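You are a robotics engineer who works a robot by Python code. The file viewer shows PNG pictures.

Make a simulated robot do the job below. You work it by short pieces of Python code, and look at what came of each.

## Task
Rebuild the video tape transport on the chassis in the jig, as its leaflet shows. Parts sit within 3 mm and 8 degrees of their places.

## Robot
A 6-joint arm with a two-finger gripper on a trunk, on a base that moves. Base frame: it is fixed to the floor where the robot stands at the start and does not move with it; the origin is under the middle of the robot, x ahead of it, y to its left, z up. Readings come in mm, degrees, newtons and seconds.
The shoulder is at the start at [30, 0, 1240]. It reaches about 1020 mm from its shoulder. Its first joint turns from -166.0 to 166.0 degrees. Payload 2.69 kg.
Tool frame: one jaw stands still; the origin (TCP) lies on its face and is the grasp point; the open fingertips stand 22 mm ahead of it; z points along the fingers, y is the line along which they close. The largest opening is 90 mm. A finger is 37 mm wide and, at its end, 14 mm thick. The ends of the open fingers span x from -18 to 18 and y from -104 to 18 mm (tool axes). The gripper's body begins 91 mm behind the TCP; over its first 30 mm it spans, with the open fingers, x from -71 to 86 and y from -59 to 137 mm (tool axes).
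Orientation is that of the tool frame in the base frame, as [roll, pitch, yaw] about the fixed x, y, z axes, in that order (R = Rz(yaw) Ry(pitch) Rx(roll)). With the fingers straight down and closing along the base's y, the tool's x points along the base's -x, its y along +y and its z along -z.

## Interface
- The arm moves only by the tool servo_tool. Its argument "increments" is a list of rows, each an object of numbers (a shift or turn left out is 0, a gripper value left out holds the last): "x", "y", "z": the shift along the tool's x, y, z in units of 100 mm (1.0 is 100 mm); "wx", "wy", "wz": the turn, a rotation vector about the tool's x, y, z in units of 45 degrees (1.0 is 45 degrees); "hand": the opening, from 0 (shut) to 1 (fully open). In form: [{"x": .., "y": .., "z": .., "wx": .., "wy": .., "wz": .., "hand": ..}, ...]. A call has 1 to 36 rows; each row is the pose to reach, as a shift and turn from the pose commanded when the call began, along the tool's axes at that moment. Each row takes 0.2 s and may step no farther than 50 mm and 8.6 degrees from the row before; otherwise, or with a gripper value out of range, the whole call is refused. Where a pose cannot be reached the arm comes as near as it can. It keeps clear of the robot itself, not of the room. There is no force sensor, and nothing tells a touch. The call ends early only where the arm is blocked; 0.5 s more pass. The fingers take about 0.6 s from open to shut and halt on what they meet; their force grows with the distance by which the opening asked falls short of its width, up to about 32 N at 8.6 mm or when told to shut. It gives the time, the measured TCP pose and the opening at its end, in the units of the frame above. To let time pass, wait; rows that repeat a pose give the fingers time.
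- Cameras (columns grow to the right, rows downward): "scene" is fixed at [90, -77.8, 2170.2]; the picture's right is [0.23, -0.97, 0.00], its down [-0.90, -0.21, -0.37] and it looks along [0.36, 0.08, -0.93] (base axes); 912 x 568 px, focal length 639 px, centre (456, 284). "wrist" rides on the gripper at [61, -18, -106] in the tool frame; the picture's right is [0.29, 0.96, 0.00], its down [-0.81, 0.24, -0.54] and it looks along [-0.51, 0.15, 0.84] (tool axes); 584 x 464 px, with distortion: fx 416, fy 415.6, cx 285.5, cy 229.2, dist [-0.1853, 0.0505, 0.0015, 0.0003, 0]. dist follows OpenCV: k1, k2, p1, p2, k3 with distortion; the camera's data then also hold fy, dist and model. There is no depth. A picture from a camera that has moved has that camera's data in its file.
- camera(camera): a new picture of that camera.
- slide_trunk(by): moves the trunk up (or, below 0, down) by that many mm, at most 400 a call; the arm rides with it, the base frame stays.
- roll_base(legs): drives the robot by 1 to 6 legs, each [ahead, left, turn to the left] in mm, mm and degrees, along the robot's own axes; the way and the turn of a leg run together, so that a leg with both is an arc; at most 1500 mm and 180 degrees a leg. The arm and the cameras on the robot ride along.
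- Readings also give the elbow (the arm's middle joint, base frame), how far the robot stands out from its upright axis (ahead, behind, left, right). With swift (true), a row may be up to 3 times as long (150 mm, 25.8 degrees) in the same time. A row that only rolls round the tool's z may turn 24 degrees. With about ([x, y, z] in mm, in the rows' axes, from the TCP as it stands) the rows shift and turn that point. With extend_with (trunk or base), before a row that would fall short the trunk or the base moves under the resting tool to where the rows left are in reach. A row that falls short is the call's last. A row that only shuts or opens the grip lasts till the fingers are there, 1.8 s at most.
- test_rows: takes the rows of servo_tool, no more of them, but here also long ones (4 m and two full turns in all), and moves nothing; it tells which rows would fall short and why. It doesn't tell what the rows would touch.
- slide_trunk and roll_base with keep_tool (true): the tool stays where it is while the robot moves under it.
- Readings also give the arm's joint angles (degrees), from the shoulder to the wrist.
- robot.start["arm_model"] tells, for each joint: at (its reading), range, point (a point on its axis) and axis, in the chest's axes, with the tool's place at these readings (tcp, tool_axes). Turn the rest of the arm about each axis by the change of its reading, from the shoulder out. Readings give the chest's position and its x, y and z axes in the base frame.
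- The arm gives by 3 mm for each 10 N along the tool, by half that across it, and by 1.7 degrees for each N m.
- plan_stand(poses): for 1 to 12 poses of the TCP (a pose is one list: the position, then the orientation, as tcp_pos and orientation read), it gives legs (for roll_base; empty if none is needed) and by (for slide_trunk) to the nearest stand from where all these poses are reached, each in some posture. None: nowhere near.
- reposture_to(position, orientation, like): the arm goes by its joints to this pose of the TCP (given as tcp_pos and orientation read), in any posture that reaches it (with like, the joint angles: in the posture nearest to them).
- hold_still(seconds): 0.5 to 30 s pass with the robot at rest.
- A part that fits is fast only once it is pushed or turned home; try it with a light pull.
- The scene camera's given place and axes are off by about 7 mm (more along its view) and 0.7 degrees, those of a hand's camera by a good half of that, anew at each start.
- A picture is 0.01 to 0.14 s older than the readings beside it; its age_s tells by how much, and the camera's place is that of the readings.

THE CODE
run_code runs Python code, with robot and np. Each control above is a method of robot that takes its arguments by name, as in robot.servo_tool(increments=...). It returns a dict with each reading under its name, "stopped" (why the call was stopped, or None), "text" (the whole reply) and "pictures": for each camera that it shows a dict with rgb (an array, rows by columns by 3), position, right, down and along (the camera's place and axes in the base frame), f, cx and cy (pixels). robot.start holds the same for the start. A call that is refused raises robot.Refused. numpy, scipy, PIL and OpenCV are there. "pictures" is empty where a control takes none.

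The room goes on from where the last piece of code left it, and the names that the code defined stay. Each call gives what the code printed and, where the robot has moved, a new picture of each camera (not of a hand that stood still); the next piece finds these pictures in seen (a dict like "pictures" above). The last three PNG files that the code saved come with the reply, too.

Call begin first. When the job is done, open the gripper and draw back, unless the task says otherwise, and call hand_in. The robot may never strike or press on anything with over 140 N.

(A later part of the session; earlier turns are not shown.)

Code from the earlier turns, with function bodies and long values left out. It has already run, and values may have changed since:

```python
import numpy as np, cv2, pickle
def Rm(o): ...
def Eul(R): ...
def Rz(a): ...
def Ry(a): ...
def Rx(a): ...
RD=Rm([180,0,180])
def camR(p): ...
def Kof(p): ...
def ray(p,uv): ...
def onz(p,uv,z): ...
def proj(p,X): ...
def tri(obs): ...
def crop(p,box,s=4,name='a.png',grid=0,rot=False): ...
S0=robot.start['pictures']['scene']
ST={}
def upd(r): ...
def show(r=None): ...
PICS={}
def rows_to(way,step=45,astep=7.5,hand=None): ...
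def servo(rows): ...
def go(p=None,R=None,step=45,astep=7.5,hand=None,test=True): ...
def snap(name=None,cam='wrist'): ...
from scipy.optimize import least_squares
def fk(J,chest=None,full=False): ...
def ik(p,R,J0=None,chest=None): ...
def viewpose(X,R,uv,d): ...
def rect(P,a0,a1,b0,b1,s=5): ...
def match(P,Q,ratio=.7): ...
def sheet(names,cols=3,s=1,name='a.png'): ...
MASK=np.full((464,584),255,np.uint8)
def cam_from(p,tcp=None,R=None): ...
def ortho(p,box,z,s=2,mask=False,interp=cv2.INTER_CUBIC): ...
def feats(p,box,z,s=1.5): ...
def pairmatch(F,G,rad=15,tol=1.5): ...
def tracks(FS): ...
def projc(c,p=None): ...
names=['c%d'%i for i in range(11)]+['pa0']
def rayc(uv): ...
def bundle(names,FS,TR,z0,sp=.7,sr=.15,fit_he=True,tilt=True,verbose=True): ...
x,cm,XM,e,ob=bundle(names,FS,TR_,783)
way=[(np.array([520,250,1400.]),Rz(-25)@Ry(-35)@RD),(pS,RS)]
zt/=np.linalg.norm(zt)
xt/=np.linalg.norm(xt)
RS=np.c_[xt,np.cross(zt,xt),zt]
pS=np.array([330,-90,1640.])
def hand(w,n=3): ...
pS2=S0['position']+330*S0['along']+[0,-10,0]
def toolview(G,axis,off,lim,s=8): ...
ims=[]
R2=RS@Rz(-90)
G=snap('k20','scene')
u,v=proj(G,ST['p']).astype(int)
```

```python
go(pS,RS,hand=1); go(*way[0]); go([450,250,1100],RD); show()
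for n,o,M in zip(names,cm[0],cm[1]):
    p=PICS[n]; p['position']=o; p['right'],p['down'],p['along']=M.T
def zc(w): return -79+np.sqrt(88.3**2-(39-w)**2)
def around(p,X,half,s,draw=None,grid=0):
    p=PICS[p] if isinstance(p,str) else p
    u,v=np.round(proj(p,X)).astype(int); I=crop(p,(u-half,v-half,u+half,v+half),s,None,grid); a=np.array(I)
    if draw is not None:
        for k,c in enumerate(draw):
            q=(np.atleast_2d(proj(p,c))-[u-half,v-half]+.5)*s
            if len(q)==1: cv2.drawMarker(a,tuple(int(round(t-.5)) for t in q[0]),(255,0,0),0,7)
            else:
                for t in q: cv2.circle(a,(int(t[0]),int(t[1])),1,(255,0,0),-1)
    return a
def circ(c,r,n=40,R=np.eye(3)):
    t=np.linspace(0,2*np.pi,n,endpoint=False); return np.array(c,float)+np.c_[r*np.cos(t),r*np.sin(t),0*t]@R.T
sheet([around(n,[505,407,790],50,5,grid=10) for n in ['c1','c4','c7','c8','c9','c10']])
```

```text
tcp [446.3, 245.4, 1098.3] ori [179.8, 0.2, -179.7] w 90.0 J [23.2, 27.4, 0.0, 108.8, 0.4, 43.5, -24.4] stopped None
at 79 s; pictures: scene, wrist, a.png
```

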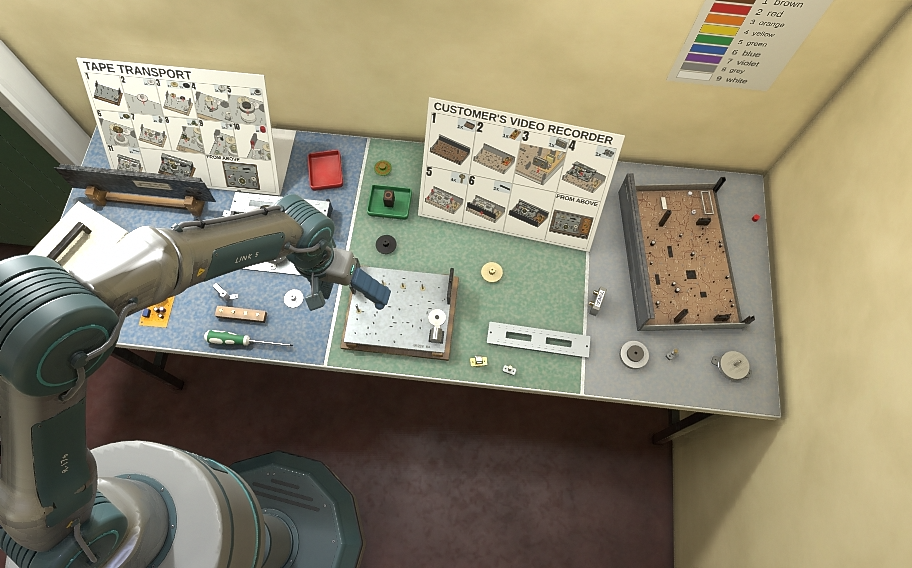

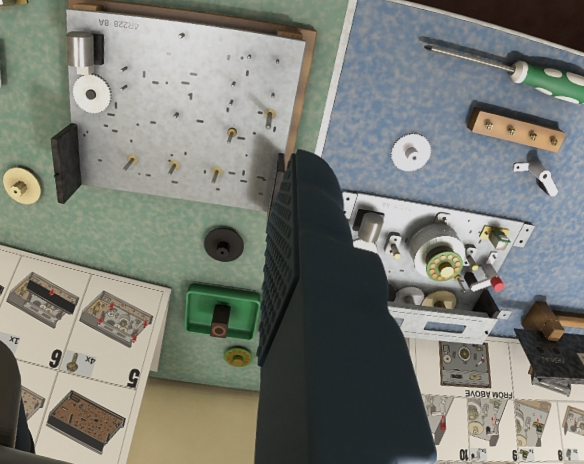

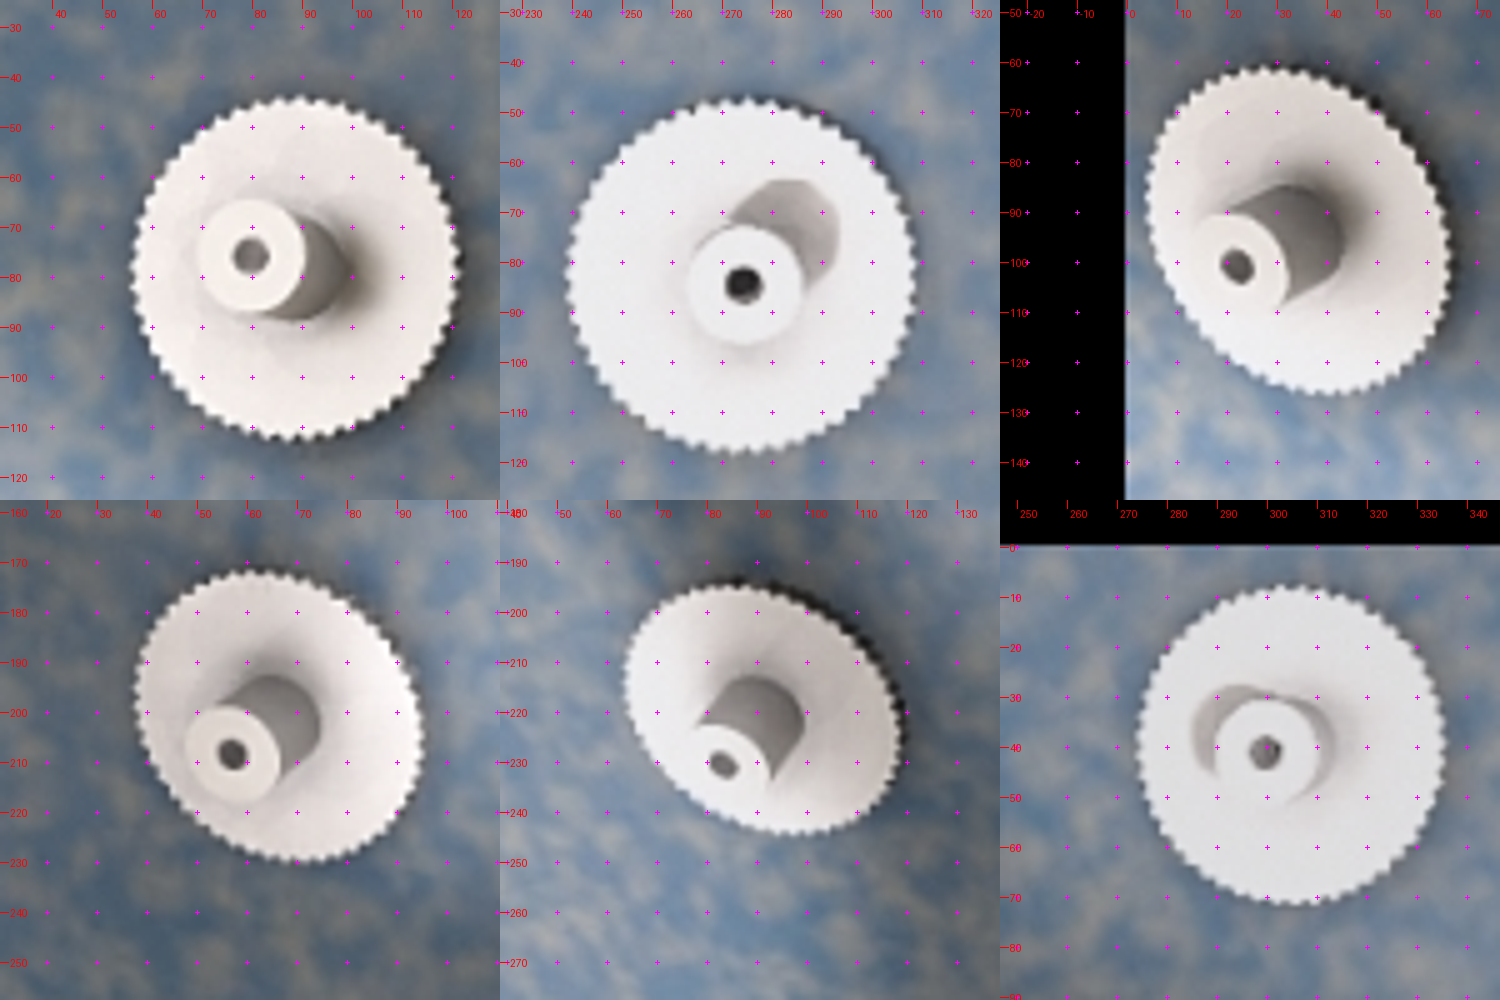

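```python
fitc=r'''
from scipy.ndimage import map_coordinates, gaussian_filter1d
def P_(p): return PICS[p] if isinstance(p,str) else p
def edges(p,X,Xn,rng=3,sign=0,thr=6,usemask=True,chan=None):
    """X model points, Xn points displaced along the outward normal; returns idx, edge uv, normal"""
    uv=np.atleast_2d(proj(p,X)); n=np.atleast_2d(proj(p,Xn))-uv
    n/=np.linalg.norm(n,axis=1)[:,None]+1e-9
    ts=np.arange(-rng-1,rng+1.01,.25); S=uv[:,None,:]+ts[None,:,None]*n[:,None,:]
    im=p['rgb'].astype('float32')
    pr=np.stack([map_coordinates(im[...,k],[S[...,1],S[...,0]],order=1,mode='nearest') for k in range(3)],-1)
    if chan is not None: pr=(pr@np.array(chan,float))[...,None]
    g=gaussian_filter1d(pr,2,axis=1,order=1)*4
    m=np.linalg.norm(g,axis=2)/np.sqrt(g.shape[2])
    if sign: m=m*(np.sign(g.sum(2))==sign)
    j=m[:,4:-4].argmax(1)+4; i=np.arange(len(j)); a,b,c=m[i,j-1],m[i,j],m[i,j+1]
    ok=(b>thr)&(b>=a)&(b>=c)&(uv[:,0]>4)&(uv[:,0]<im.shape[1]-5)&(uv[:,1]>4)&(uv[:,1]<im.shape[0]-5)
    if usemask and im.shape[1]==584: ok&=p.get('mask',MASK)[np.clip(uv[:,1].astype(int),0,463),np.clip(uv[:,0].astype(int),0,583)]>0
    t=ts[j]+.25*np.clip(.5*(a-c)/(a-2*b+c-1e-9),-1,1)
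    return np.where(ok)[0],(uv+t[:,None]*n)[ok],n[ok]
def fitmodel(views,model,x0,prior=None,rngs=(4,2.5,1.5),thr=6,verbose=True,chan=None,usemask=True):
    """model(x,p)-> list of (X,Xn,sign)"""
    x=np.array(x0,float); x0=x.copy(); views=[P_(v) for v in views]
    prior=np.full(len(x),30.) if prior is None else np.array(prior,float)
    for rng in rngs:
        E=[[edges(p,X,Xn,rng,sg,thr,usemask,chan) for X,Xn,sg in model(x,p)] for p in views]
        def f(x):
            r=[]
            for p,Ep in zip(views,E):
                for (X,_,_),(i,uv,n) in zip(model(x,p),Ep):
                    if len(i): r.append(((np.atleast_2d(proj(p,X[i]))-uv)*n).sum(1))
            return np.concatenate(r)
        w=np.ones(len(f(x)))
        for it in range(4):
            s=least_squares(lambda y:np.r_[f(y)*w/.5,(y-x0)/prior],x,method='lm'); x=s.x; r=f(x); w=1/np.sqrt(1+(r/(.2*rng))**2)
    if verbose: print('fit',x,'sd',np.sqrt(np.diag(np.linalg.pinv(s.jac.T@s.jac))),'n',len(r),'med',np.round(np.median(np.abs(r)),2))
    return x
def cedge(c,r,sign=0,n=48,R=np.eye(3),sel=None):
    X,Xn=circ(c,r,n,R),circ(c,r+.3,n,R)
    if sel is not None: X,Xn=X[sel],Xn[sel]
    return X,Xn,sign
def arc(c,r,p,side,sign=0,half=70,n=24,R=np.eye(3),mid=None):
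    """side=+1: the arc toward the camera, -1: away from it"""
    d=R.T@(p['position']-np.array(c)); a=np.arctan2(d[1],d[0])+(0 if side>0 else np.pi)
    if mid is not None: a=np.radians(mid)
    t=a+np.radians(np.linspace(-half,half,n)); u=np.c_[np.cos(t),np.sin(t),0*t]@R.T
    return c+r*u,c+(r+.3)*u,sign
def sides(c,r,z0,z1,p,sign=0,n=8,R=np.eye(3)):
    """the two outlines of an upright cylinder; z0,z1 relative to c along R's z"""
    d=R.T@(p['position']-np.array(c)); a=np.arctan2(d[1],d[0]); b=np.arccos(min(.99,r/np.hypot(d[0],d[1])))
    X=[];Xn=[]
    for t in (a+b,a-b):
        u=R@np.array([np.cos(t),np.sin(t),0])
        for z in np.linspace(z0,z1,n): X.append(c+R[:,2]*z+r*u); Xn.append(c+R[:,2]*z+(r+.3)*u)
    return np.array(X),np.array(Xn),sign
def fitcirc(views,c,r,sign=0,prior=None,**k): return fitmodel(views,lambda x,p:[cedge(x[:3],x[3],sign)],list(c)+[r],prior,**k)
'''
exec(fitc)
vs=['c1','c4','c7','c8','c9','c10']
X,e=tri([(PICS[n],uv) for n,uv in zip(vs,[(79.7,75.7),(274.3,84.6),(22,100.8),(57,208.3),(83.3,230.5),(299.7,41)])]);print(X,e)
h=fitcirc(vs,X,2,+1); t=fitmodel(vs,lambda x,p:[arc(x[:3],x[3],p,1,-1,50)],list(X)+[6],[.1,.1,.1,3])
d=fitcirc(vs,[X[0],X[1],786],20,-1)
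b=fitmodel(vs[2:5],lambda x,p:[arc(x[:3],x[3],p,1,0,50)],list(X[:2])+[786,6.2],[.1,.1,3,.2])
```

```text
[505.96 410.89 800.1 ] [array([-0. , -0.1]), array([0. , 0.1]), array([ 0.1, -0. ]), array([0.1, 0.1]), array([-0. ,  0.1]), array([-0.1,  0. ])]
fit [506.   410.91 800.21   2.21] sd [0.03 0.05 0.1  0.02] n 288 med 0.09
fit [505.93 410.95 800.13   7.  ] sd [0.05 0.05 0.09 0.05] n 143 med 0.09
fit [505.99 410.89 785.83  21.69] sd [0.03 0.05 0.11 0.02] n 288 med 0.11
fit [505.91 410.95 784.79   6.37] sd [0.08 0.09 0.33 0.15] n 67 med 0.15
at 79 s; pictures: none, as the robot has not moved
```

```python
ZT=782.2
sheet([around(n,[605,497,815],100,3,grid=20) for n in ['c0','c2','c3','c5','c7','c9']])
sheet([around(n,[610,570,805],70,4.2,grid=20) for n in ['pa0','c3','c4','c7','c8','c10']],name='b.png')
```

```text
at 79 s; pictures: a.png, b.png
```

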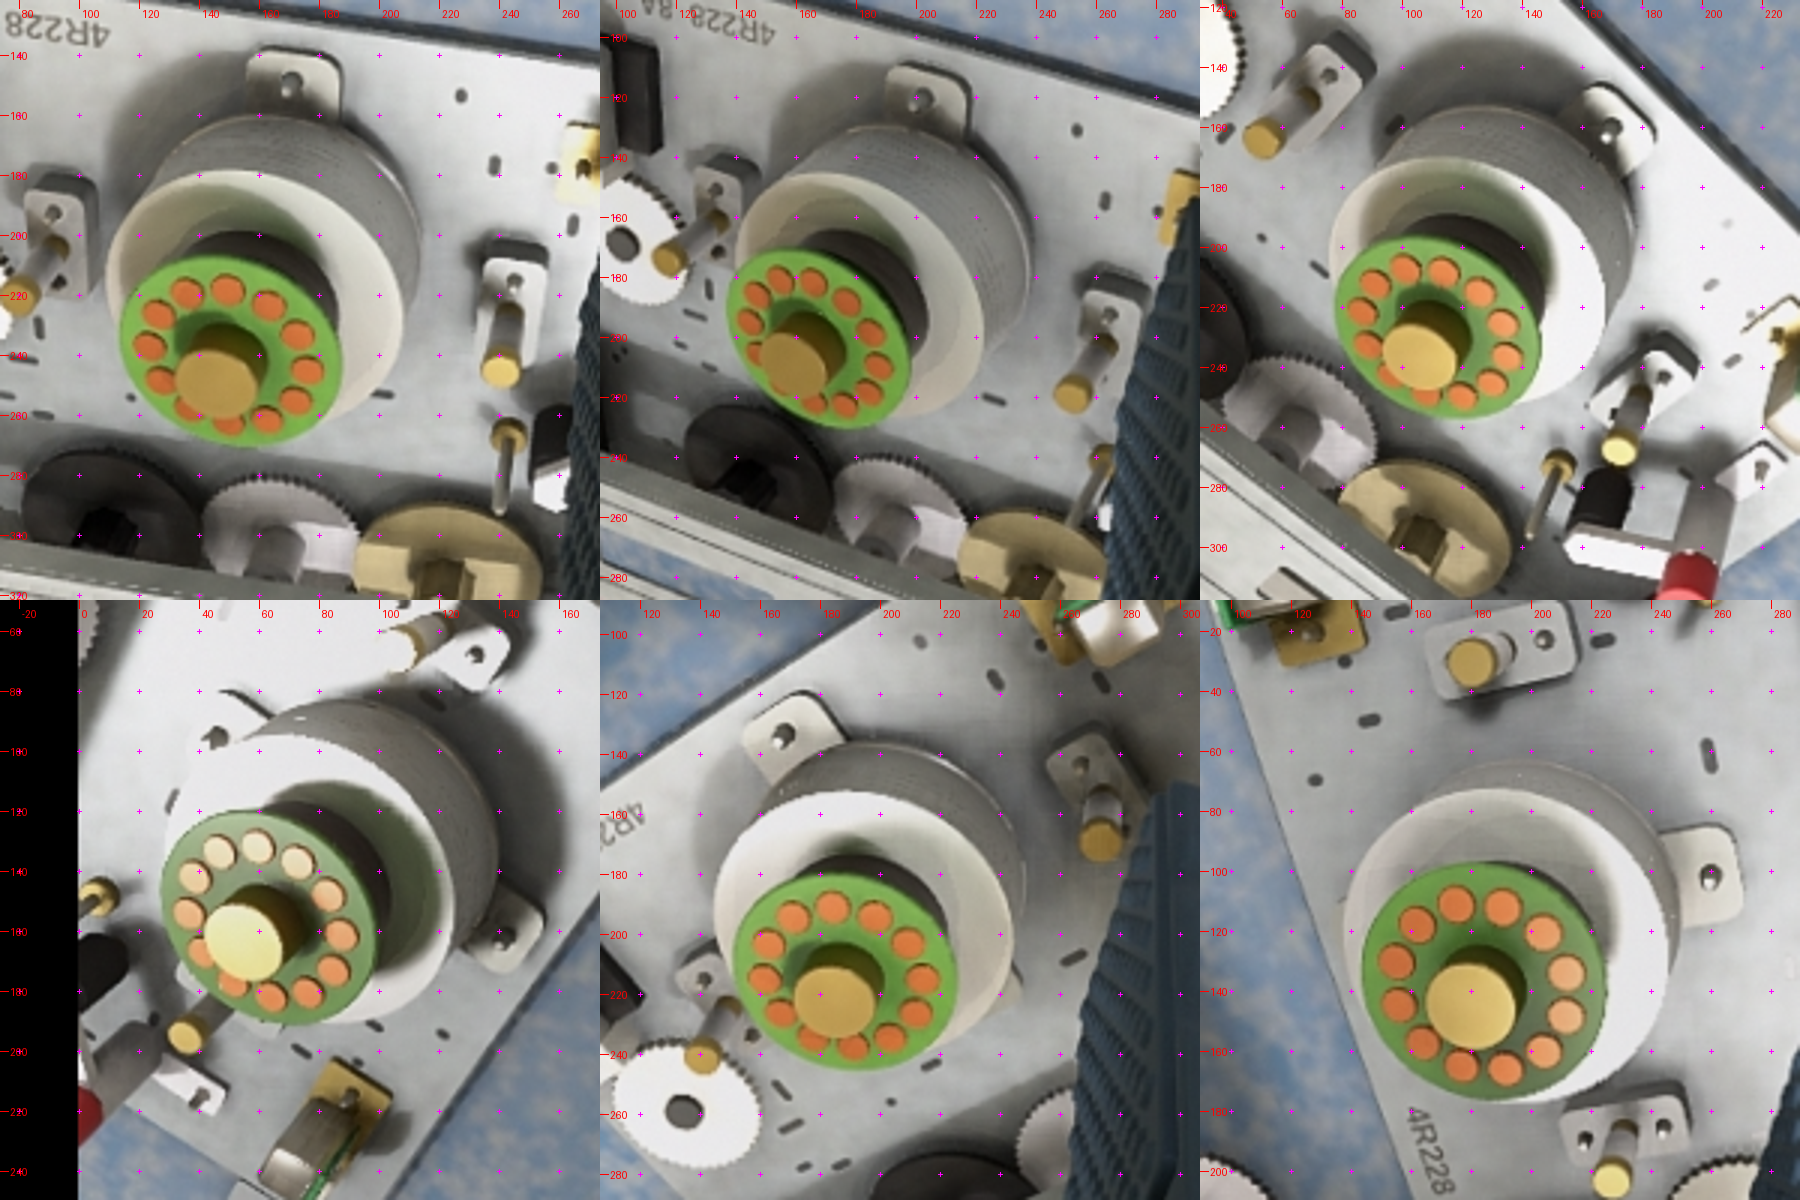

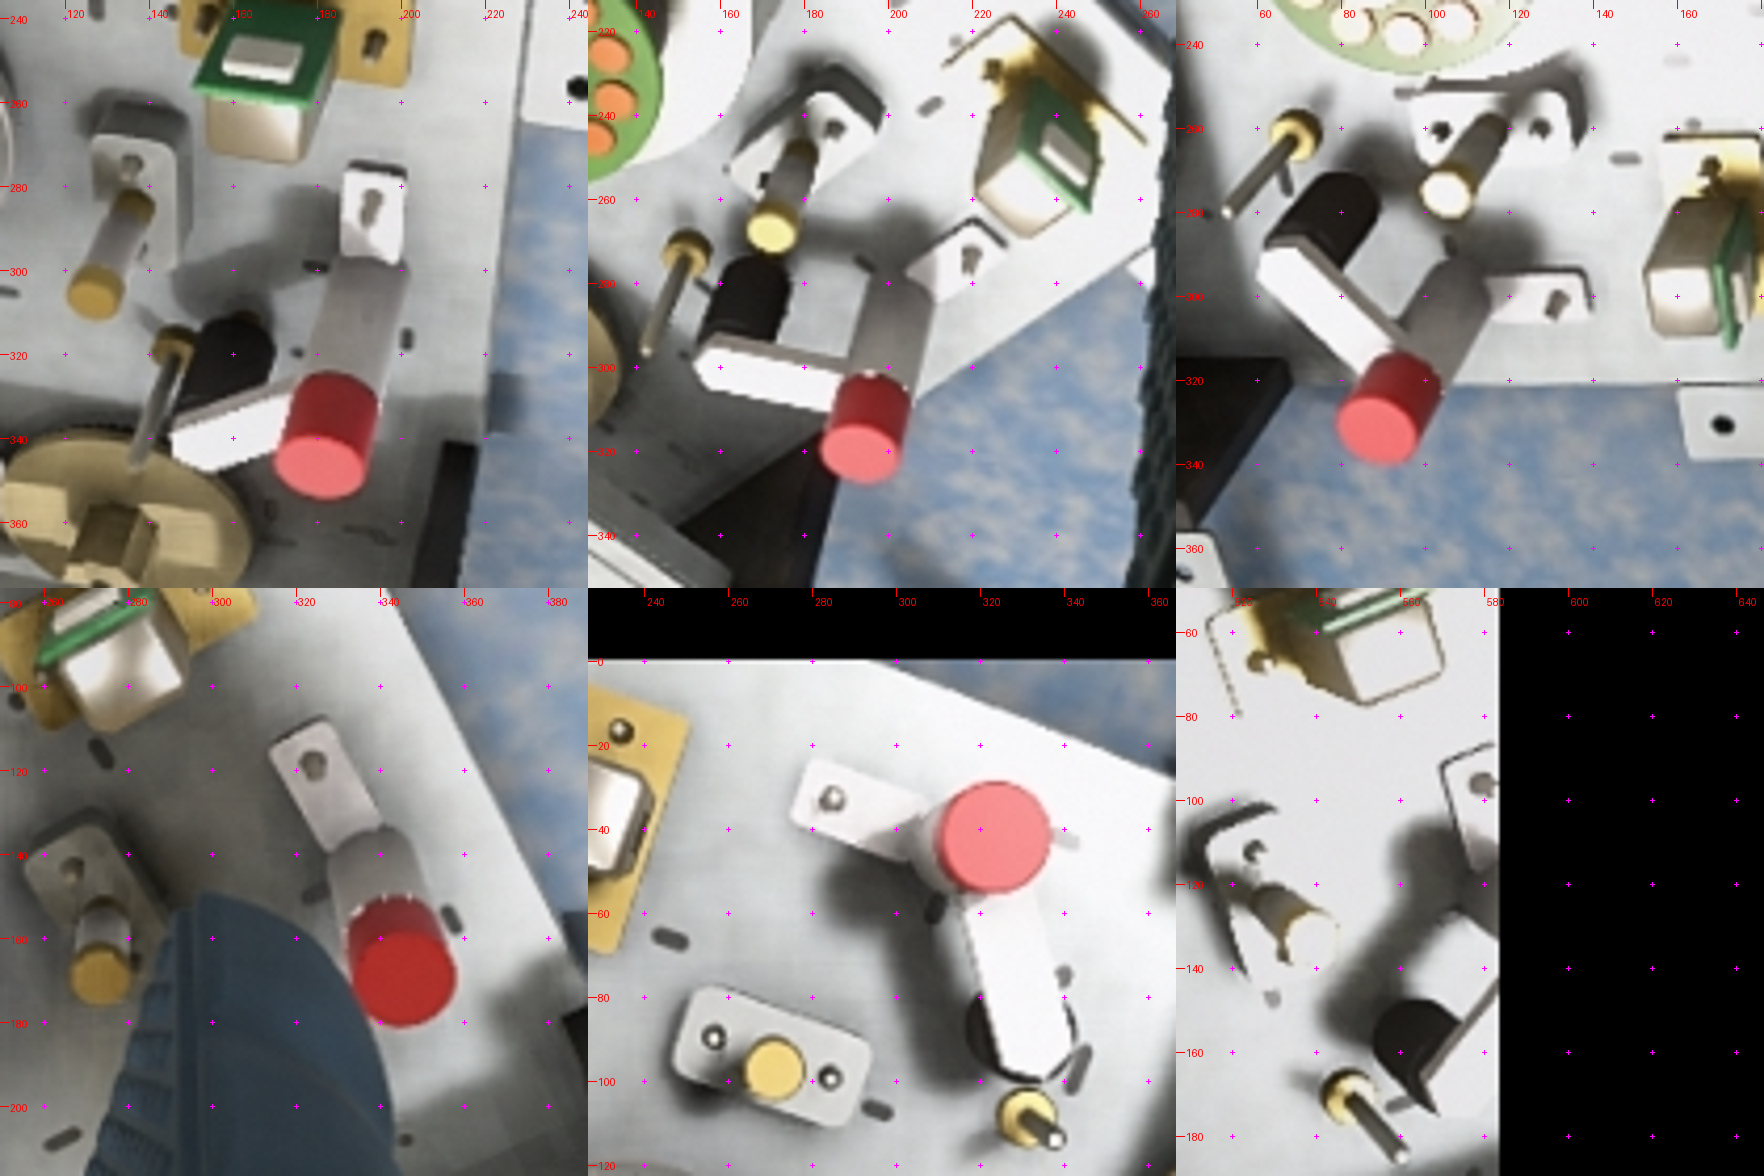

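```python
def T(d): 
    X,e=tri([(P_(n),uv) for n,uv in d.items()]); print(X,'maxerr',np.abs(e).max()); return X
vs=['c0','c2','c3','c5','c7','c9']
K=T(dict(c0=(146,249),c2=(160,209),c3=(106,237),c5=(55,163),c7=(185,222.5),c9=(180,145)))
print('knob top'); K=fitcirc(vs,K,8)
print('stator disc'); D=fitcirc(vs,K[:3]-[0,0,11],22,prior=[.3,.3,10,3])
print('upper drum top'); D2=fitmodel(vs,lambda x,p:[arc(x[:3],x[3],p,1,0,80)],list(K[:2])+[D[2]-14,31],[.3,.3,10,3])
print('boss base'); D3=fitmodel(vs,lambda x,p:[arc(x[:3],x[3],p,1,1,60)],list(K[:2])+[D2[2],18],[.3,.3,.3,3])
print('knob base'); fitmodel(vs,lambda x,p:[arc(x[:3],x[3],p,1,1,60)],list(K[:2])+[D[2],K[3]],[.3,.3,3,.1])
print('chassis'); T(dict(c0=(227,153.5),c2=(253.5,131),c9=(128,69.5),c7=(213,102)))
print('ear pin top');T(dict(c0=(170,150),c2=(202,122),c3=(169,161),c5=(141,162),c7=(167.5,134.5)))
print('cap');Cp=T(dict(pa0=(180.5,345),c3=(193.5,320.5),c4=(88.5,332),c7=(345.5,169.5),c8=(323.5,41.8))); Cp=fitcirc(['pa0','c3','c4','c7','c8'],Cp,6.5)
fitmodel(['pa0','c3','c4','c7'],lambda x,p:[arc(x[:3],x[3],p,1,0,60)],list(Cp[:2])+[Cp[2]-13,Cp[3]],[.3,.3,5,.1],chan=[1,-1,0])
print('guide top');Gt=T(dict(pa0=(127,305.5),c3=(172.3,267.5),c4=(105,275.5),c7=(273.5,169),c8=(271,97))); fitcirc(['pa0','c3','c4','c7','c8'],Gt,4)
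print('guide hole');T(dict(pa0=(135.7,275),c3=(187.5,243),c4=(127.5,260),c7=(266.5,143),c8=(256.6,89.5)))
print('tab pin');T(dict(pa0=(192,287.5),c3=(219,276.5),c4=(130.5,303.5),c7=(324.5,120),c8=(284.3,32.7)))
print('head top');T(dict(pa0=(165.5,266),c3=(232,259),c4=(161,300),c7=(279,96.5)))
sheet([around(n,K[:3]-[0,0,25],80,3.5,draw=[circ(K[:3],K[3]),circ(D[:3],D[3]),circ(D2[:3],D2[3]),circ(D3[:3],D3[3])]) for n in vs])
```

```text
[605.48 488.77 847.74] maxerr 0.9
knob top
fit [605.38 488.67 848.52   7.7 ] sd [0.03 0.03 0.05 0.02] n 284 med 0.19
stator disc
fit [605.37 488.71 839.    21.93] sd [0.04 0.03 0.06 0.02] n 286 med 0.21
upper drum top
fit [605.39 488.58 821.15  30.98] sd [0.05 0.04 0.16 0.05] n 143 med 0.13
boss base
fit [605.34 488.62 821.1   17.83] sd [0.06 0.04 0.18 0.08] n 136 med 0.11
knob base
fit [605.39 488.6  839.06   7.77] sd [0.05 0.04 0.15 0.07] n 133 med 0.12
chassis
[562.81 518.53 788.07] maxerr 0.4
ear pin top
[568.09 483.96 793.96] maxerr 0.6
cap
[618.18 580.67 830.58] maxerr 1.1
fit [618.27 580.76 831.19   6.87] sd [0.06 0.04 0.09 0.03] n 220 med 0.17
fit [618.31 580.82 818.3    6.8 ] sd [0.1  0.07 0.17 0.08] n 96 med 0.1
guide top
[607.1  541.21 818.64] maxerr 1.0
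fit [607.24 541.28 819.47   4.04] sd [0.06 0.04 0.09 0.03] n 223 med 0.21
guide hole
[597.92 539.85 797.53] maxerr 0.4
tab pin
[598.28 578.07 795.79] maxerr 0.4
head top
[570.27 560.65 813.44] maxerr 0.6
at 79 s; pictures: a.png
```

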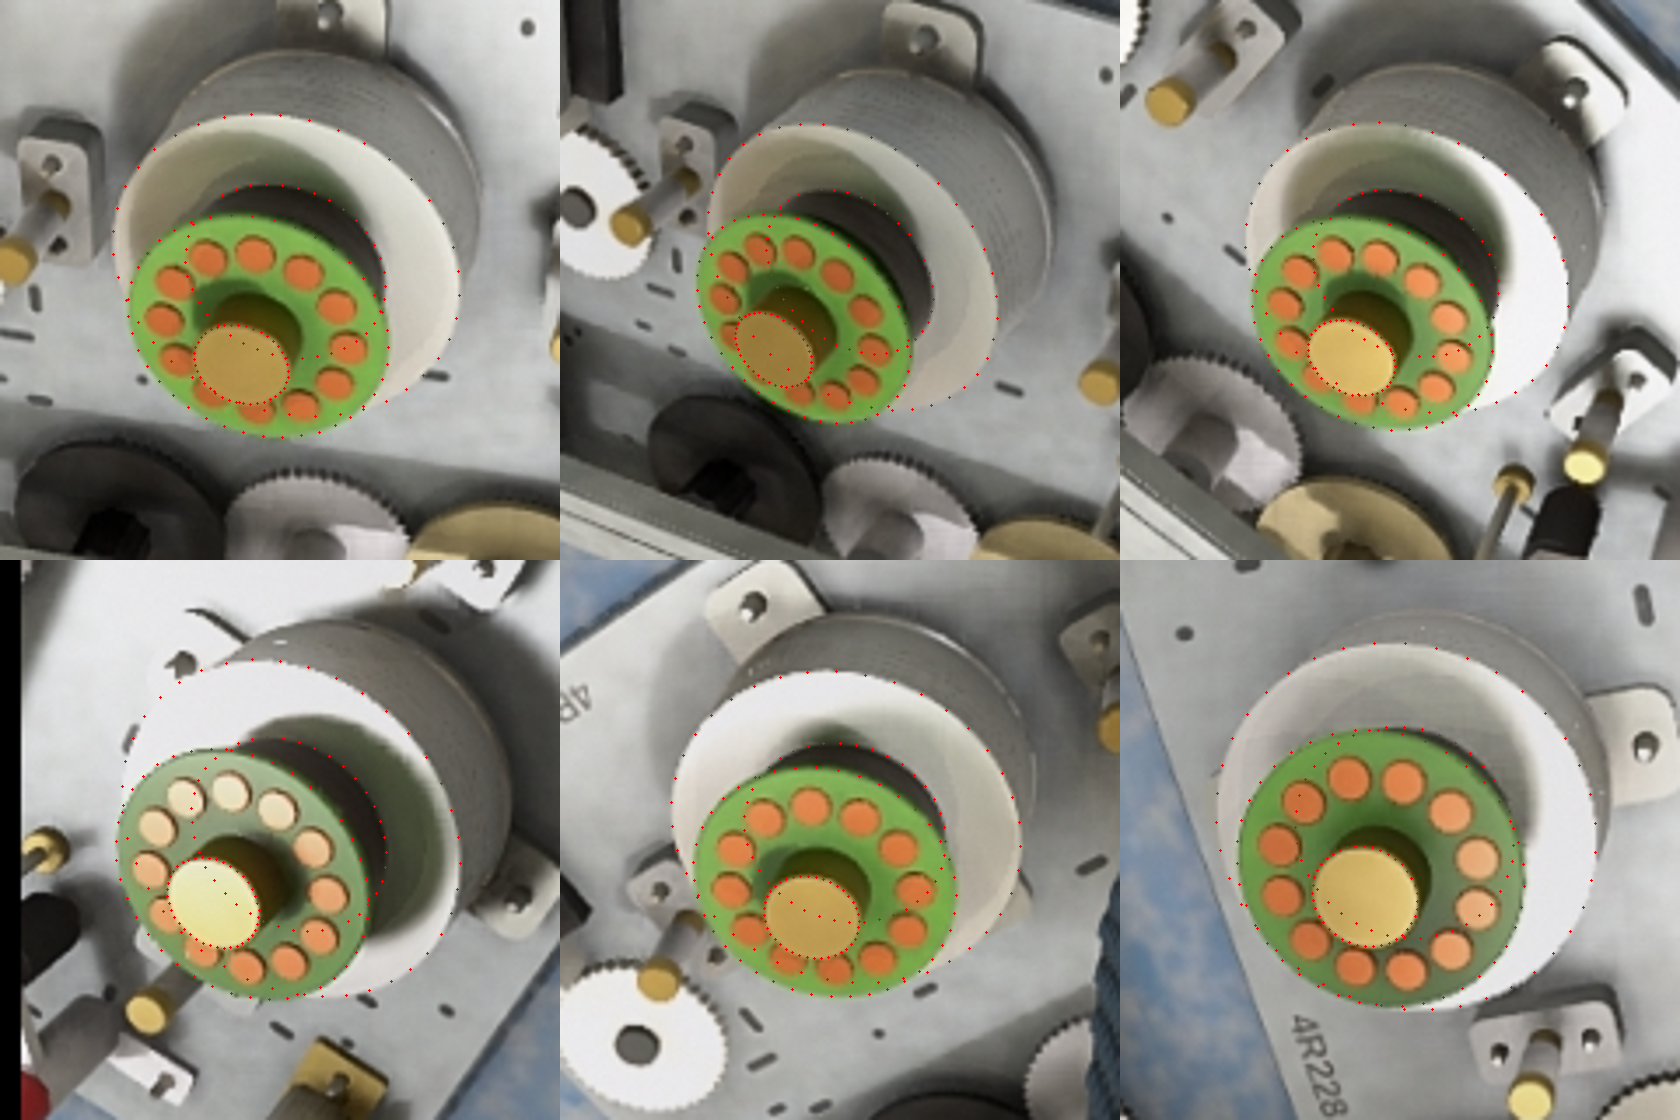

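```python
go([420,420,1120],RD)
r=upd(robot.roll_base(legs=[[40,-300,0]])); print(r['text'])
C=np.array([525,150,812.]); plan=[]
for yaw,tx,ty,uv,d in [(7,0,0,(150,150),300),(7,0,15,(140,130),250),(50,0,0,(150,140),250),(97,0,0,(150,140),250),(135,0,0,(150,140),260),(97,0,-15,(170,160),250),(7,10,-10,(170,160),250),(-40,0,0,(150,140),250),(-83,0,0,(150,140),250),(-125,0,0,(150,140),260),(-83,0,-15,(170,160),250)]:
    R=Rz(yaw)@Ry(ty)@Rx(tx)@RD; p=viewpose(C,R,uv,d); plan.append((p,R)); print(yaw,p,p+R@[0,-100,8],p+R@[0,137,-91],ik(p,R))
```

```text
t: 82.3
tcp_pos: [459.1, 124.3, 1122.3]
orientation: [179.9, 0.0, 179.8]
gripper_width: 90.0
joint angles: [3.2, 18.1, 0.0, 119.9, 0.2, 41.9, -3.9]
elbow: [176.7, 141.2, 1614.9]
trunk travel left (down, up): [-309.0, 231.0]
robot x, y, heading: [-15.0, 160.3, -0.7]
stands out: [559.0, 270.0, 270.0, 270.0]
chest position: [-13.9, 154.2, 1239.2]
chest axes: [[0.9999, -0.0143, -0.0023], [0.0143, 0.9999, -0.0006], [0.0023, 0.0006, 1.0]]
7 [454.84 219.15 965.48] [467.02 119.9  957.48] [ 438.14  355.13 1056.48] (array([ -9.  ,  37.07,   0.  , 122.13,   0.35,  20.77,   0.85]), np.float64(1.1251072680421597e-12))
7 [515.32 224.41 927.79] [525.45 124.9  920.07] [ 522.    363.26 1015.69] (array([-8.54, 51.79,  0.  , 97.52,  0.42, 45.66,  0.36]), np.float64(1.6161302540031677e-12))
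50 [450.22 167.24 923.44] [526.83 102.96 915.44] [ 345.27  255.3  1014.44] (array([ -2.35,  42.32,   0.  , 122.75,   0.49,  14.91, -48.95]), np.float64(1.964424639182362e-12))
97 [461.39 107.07 923.44] [560.65 119.26 915.44] [ 325.41   90.37 1014.44] (array([   5.36,   43.09,    0.  ,  120.35,    0.44,   16.56, -103.61]), np.float64(4.7597173998194565e-12))
135 [502.68  72.68 932.35] [573.39 143.39 924.35] [ 405.81  -24.19 1023.35] (array([   8.8 ,   44.82,    0.  ,  112.26,    0.32,   22.93, -144.93]), np.float64(4.5170040115807564e-13))
97 [479.29  73.4  907.19] [578.3   87.64 899.46] [346.19  33.32 995.09] (array([  16.02,   48.95,    0.  ,  111.48, -150.52,  -29.03,   39.1 ]), np.float64(1.3526533957276477e-11))
7 [457.98 176.77 920.67] [474.16  80.93 895.81] [ 423.92  292.6  1032.36] (array([  2.65,  42.45,   0.  , 127.07,  78.33,  12.02, -88.59]), np.float64(3.312338968822682e-13))
-40 [542.24 224.78 923.44] [477.96 148.17 915.44] [ 630.3   329.73 1014.44] (array([ -8.27,  48.56,   0.  , 104.81,   0.28,  26.6 ,  47.2 ]), np.float64(4.761637258915455e-12))
-83 [588.61 192.93 923.44] [489.35 180.74 915.44] [ 724.59  209.63 1014.44] (array([-4.53, 52.07,  0.  , 95.88,  0.24, 32.03, 86.5 ]), np.float64(4.220690353760442e-12))
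-125 [605.02 141.44 932.35] [523.11 198.8  924.35] [ 717.24   62.86 1023.35] (array([  0.56,  52.49,   0.  ,  92.75,   0.22,  34.75, 123.43]), np.float64(4.192720512085417e-13))
-83 [570.71 226.6  907.19] [471.7  212.36 899.46] [703.81 266.68 995.09] (array([-14.34,  53.9 ,   0.  ,  97.4 , -27.54,  33.49, 120.23]), np.float64(5.448059904032076e-13))
at 82 s; pictures: scene, wrist
```

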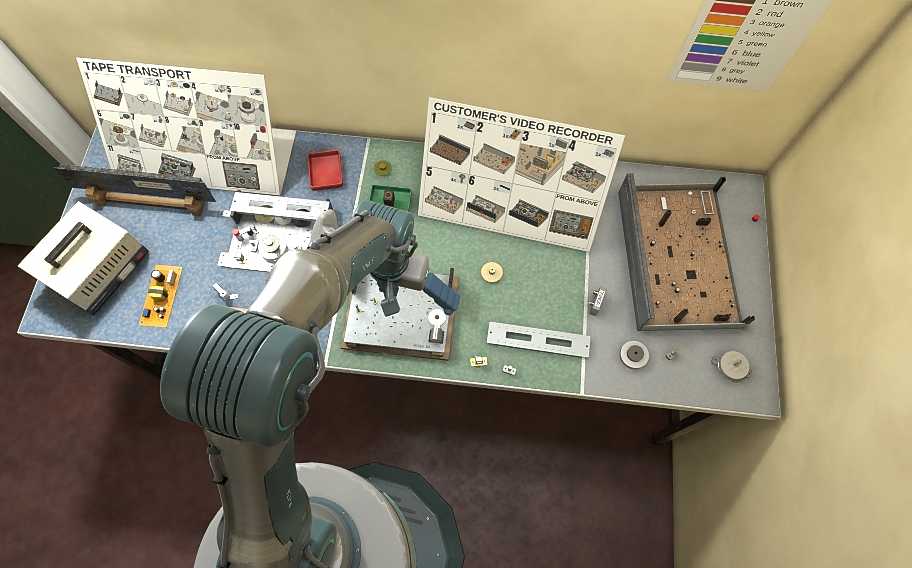

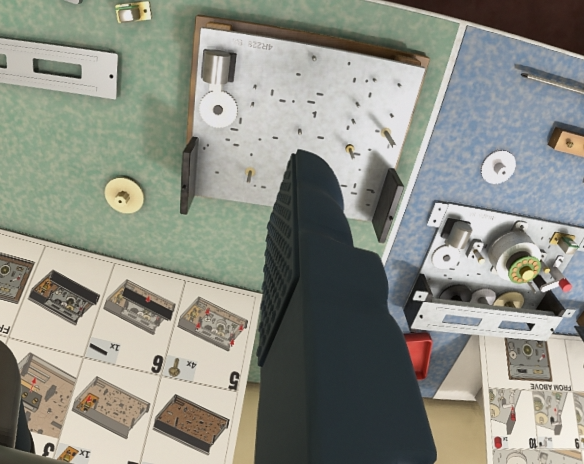

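```python
upd(robot.slide_trunk(by=-130)); show()
plan[5]=(plan[5][0]+[0,0,15],plan[5][1]); plan[10]=(plan[10][0]+[0,0,15],plan[10][1])
for i,(p,R) in enumerate(plan):
    go(p,R); robot.hold_still(seconds=0.5); Q=snap('j%d'%i); print(i,ST['p']-p,ST['r']['joint angles'])
sheet(['j%d'%i for i in range(6)]); sheet(['j%d'%i for i in range(6,11)],name='b.png')
```

```text
tcp [460.1, 122.8, 992.5] ori [179.9, 0.0, 179.7] w 90.0 J [3.1, 18.4, 0.0, 119.8, 0.1, 41.7, -3.8] stopped None
0 [-2.84 -0.25  0.42] [-9.3, 20.8, 0.0, 121.5, 0.0, 37.5, 1.4]
1 [ 0.28  2.49 -1.59] [-8.8, 38.2, 0.0, 99.0, 0.6, 57.7, 0.6]
2 [ 0.78 -1.64  1.46] [-2.4, 24.9, 0.0, 123.8, -0.3, 31.4, -48.3]
3 [ 0.51 -1.97 -0.44] [5.5, 26.4, 0.0, 121.4, 0.7, 32.2, -103.6]
4 [1.02 1.62 1.15] [8.3, 29.4, 0.0, 113.2, -0.6, 37.2, -143.7]
5 [-1.29 -0.1  -0.49] [15.9, 31.2, 0.0, 114.2, 20.6, 42.3, -129.9]
6 [-0.48  0.43 -1.97] [2.5, 24.0, 0.0, 128.7, 31.4, 22.5, -40.0]
7 [ 0.36 -1.38  3.46] [-8.3, 33.9, 0.0, 106.0, -0.1, 39.7, 47.8]
8 [-0.11  1.57 -2.84] [-4.7, 38.8, 0.0, 97.2, 0.5, 44.2, 86.5]
9 [-0.32 -3.14  1.65] [0.6, 39.2, 0.0, 94.0, -0.2, 46.6, 123.8]
10 [ 1.39  1.   -1.39] [-14.8, 38.7, 0.0, 99.2, -21.4, 46.0, 112.3]
at 110 s; pictures: scene, wrist, a.png, b.png
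```

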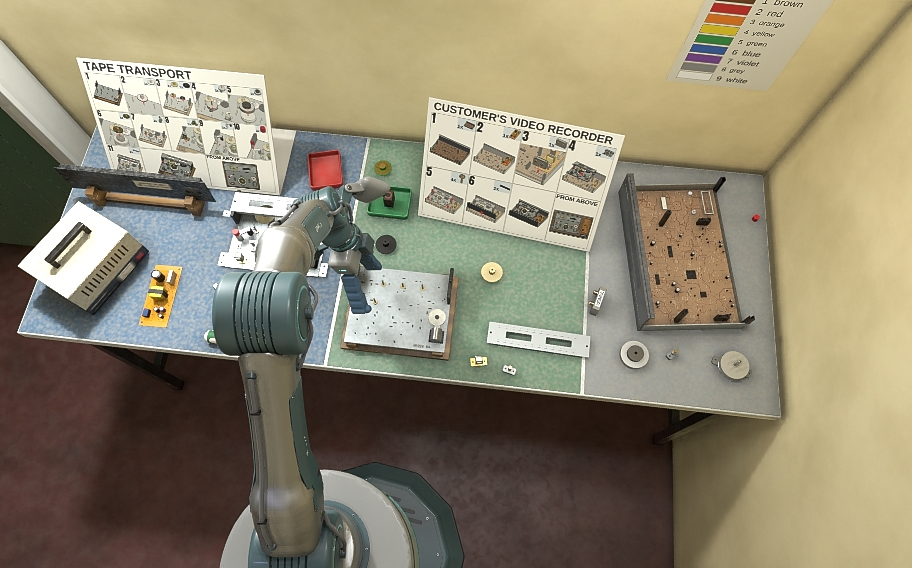

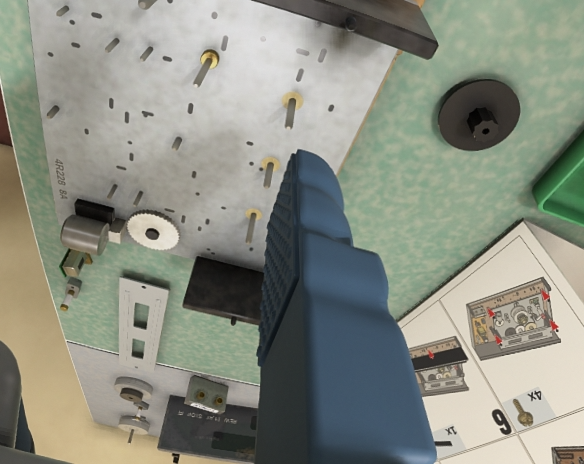

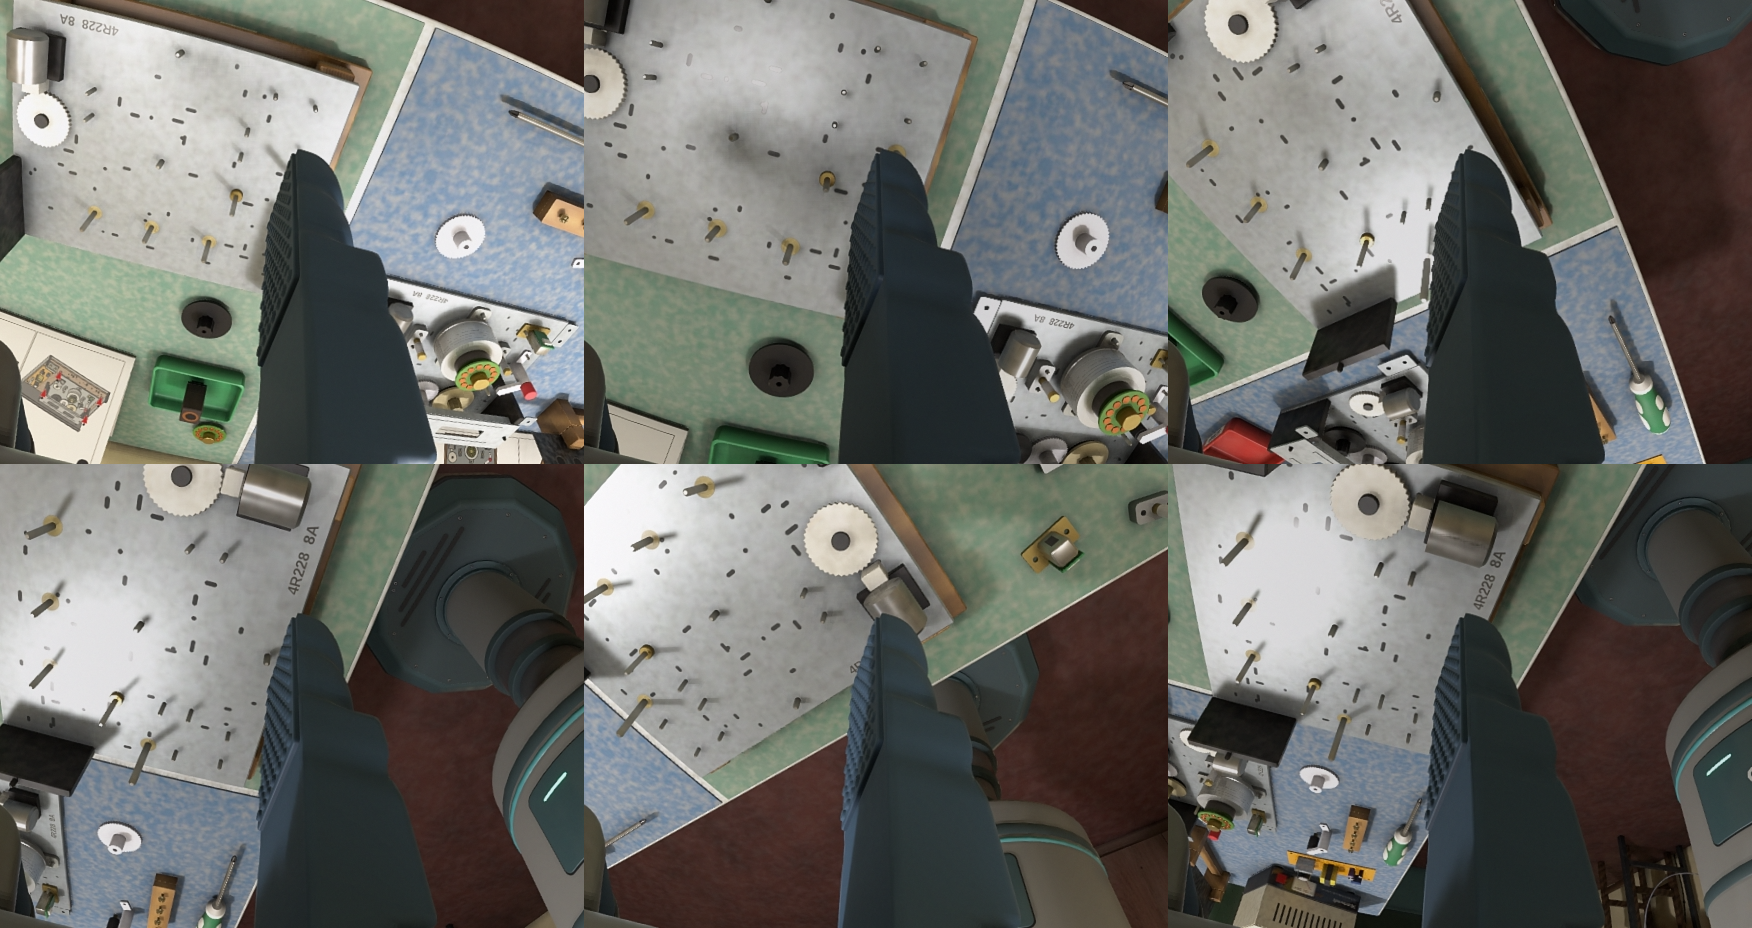

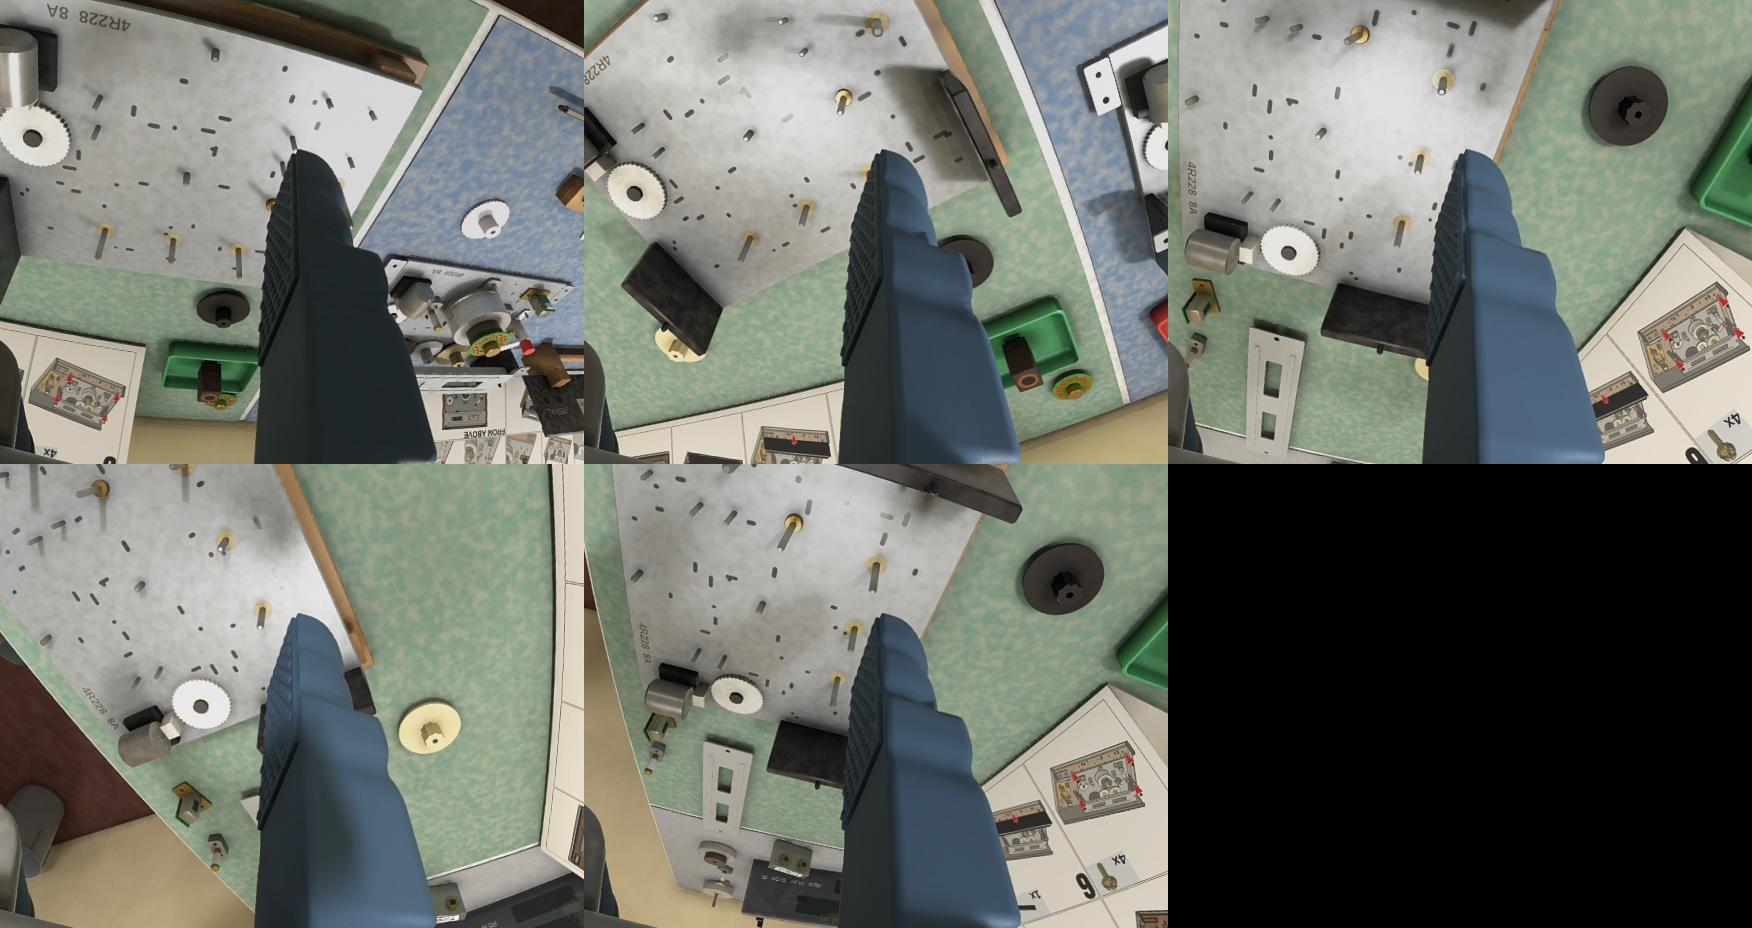

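```python
jn=['j%d'%i for i in range(11)]
for n in jn: PICS[n]=cam_from(PICS[n])
X=T(dict(j0=(207,243),j1=(205,245),j6=(238,249),j8=(274,81),j10=(292,101)))
X=T(dict(j0=(95,212),j1=(61,210),j6=(105,230),j7=(167,237),j8=(234,223),j3=(53,62)))
ZC=X[2]
sheet([ortho(PICS[n],(400,660,0,290),ZC,2) for n in ['j0','j1','j3','j6','j8','j9']])
```

```text
[575.95 211.64 816.42] maxerr 2.2
[587.22 123.14 815.66] maxerr 1.3
at 110 s; pictures: a.png
```

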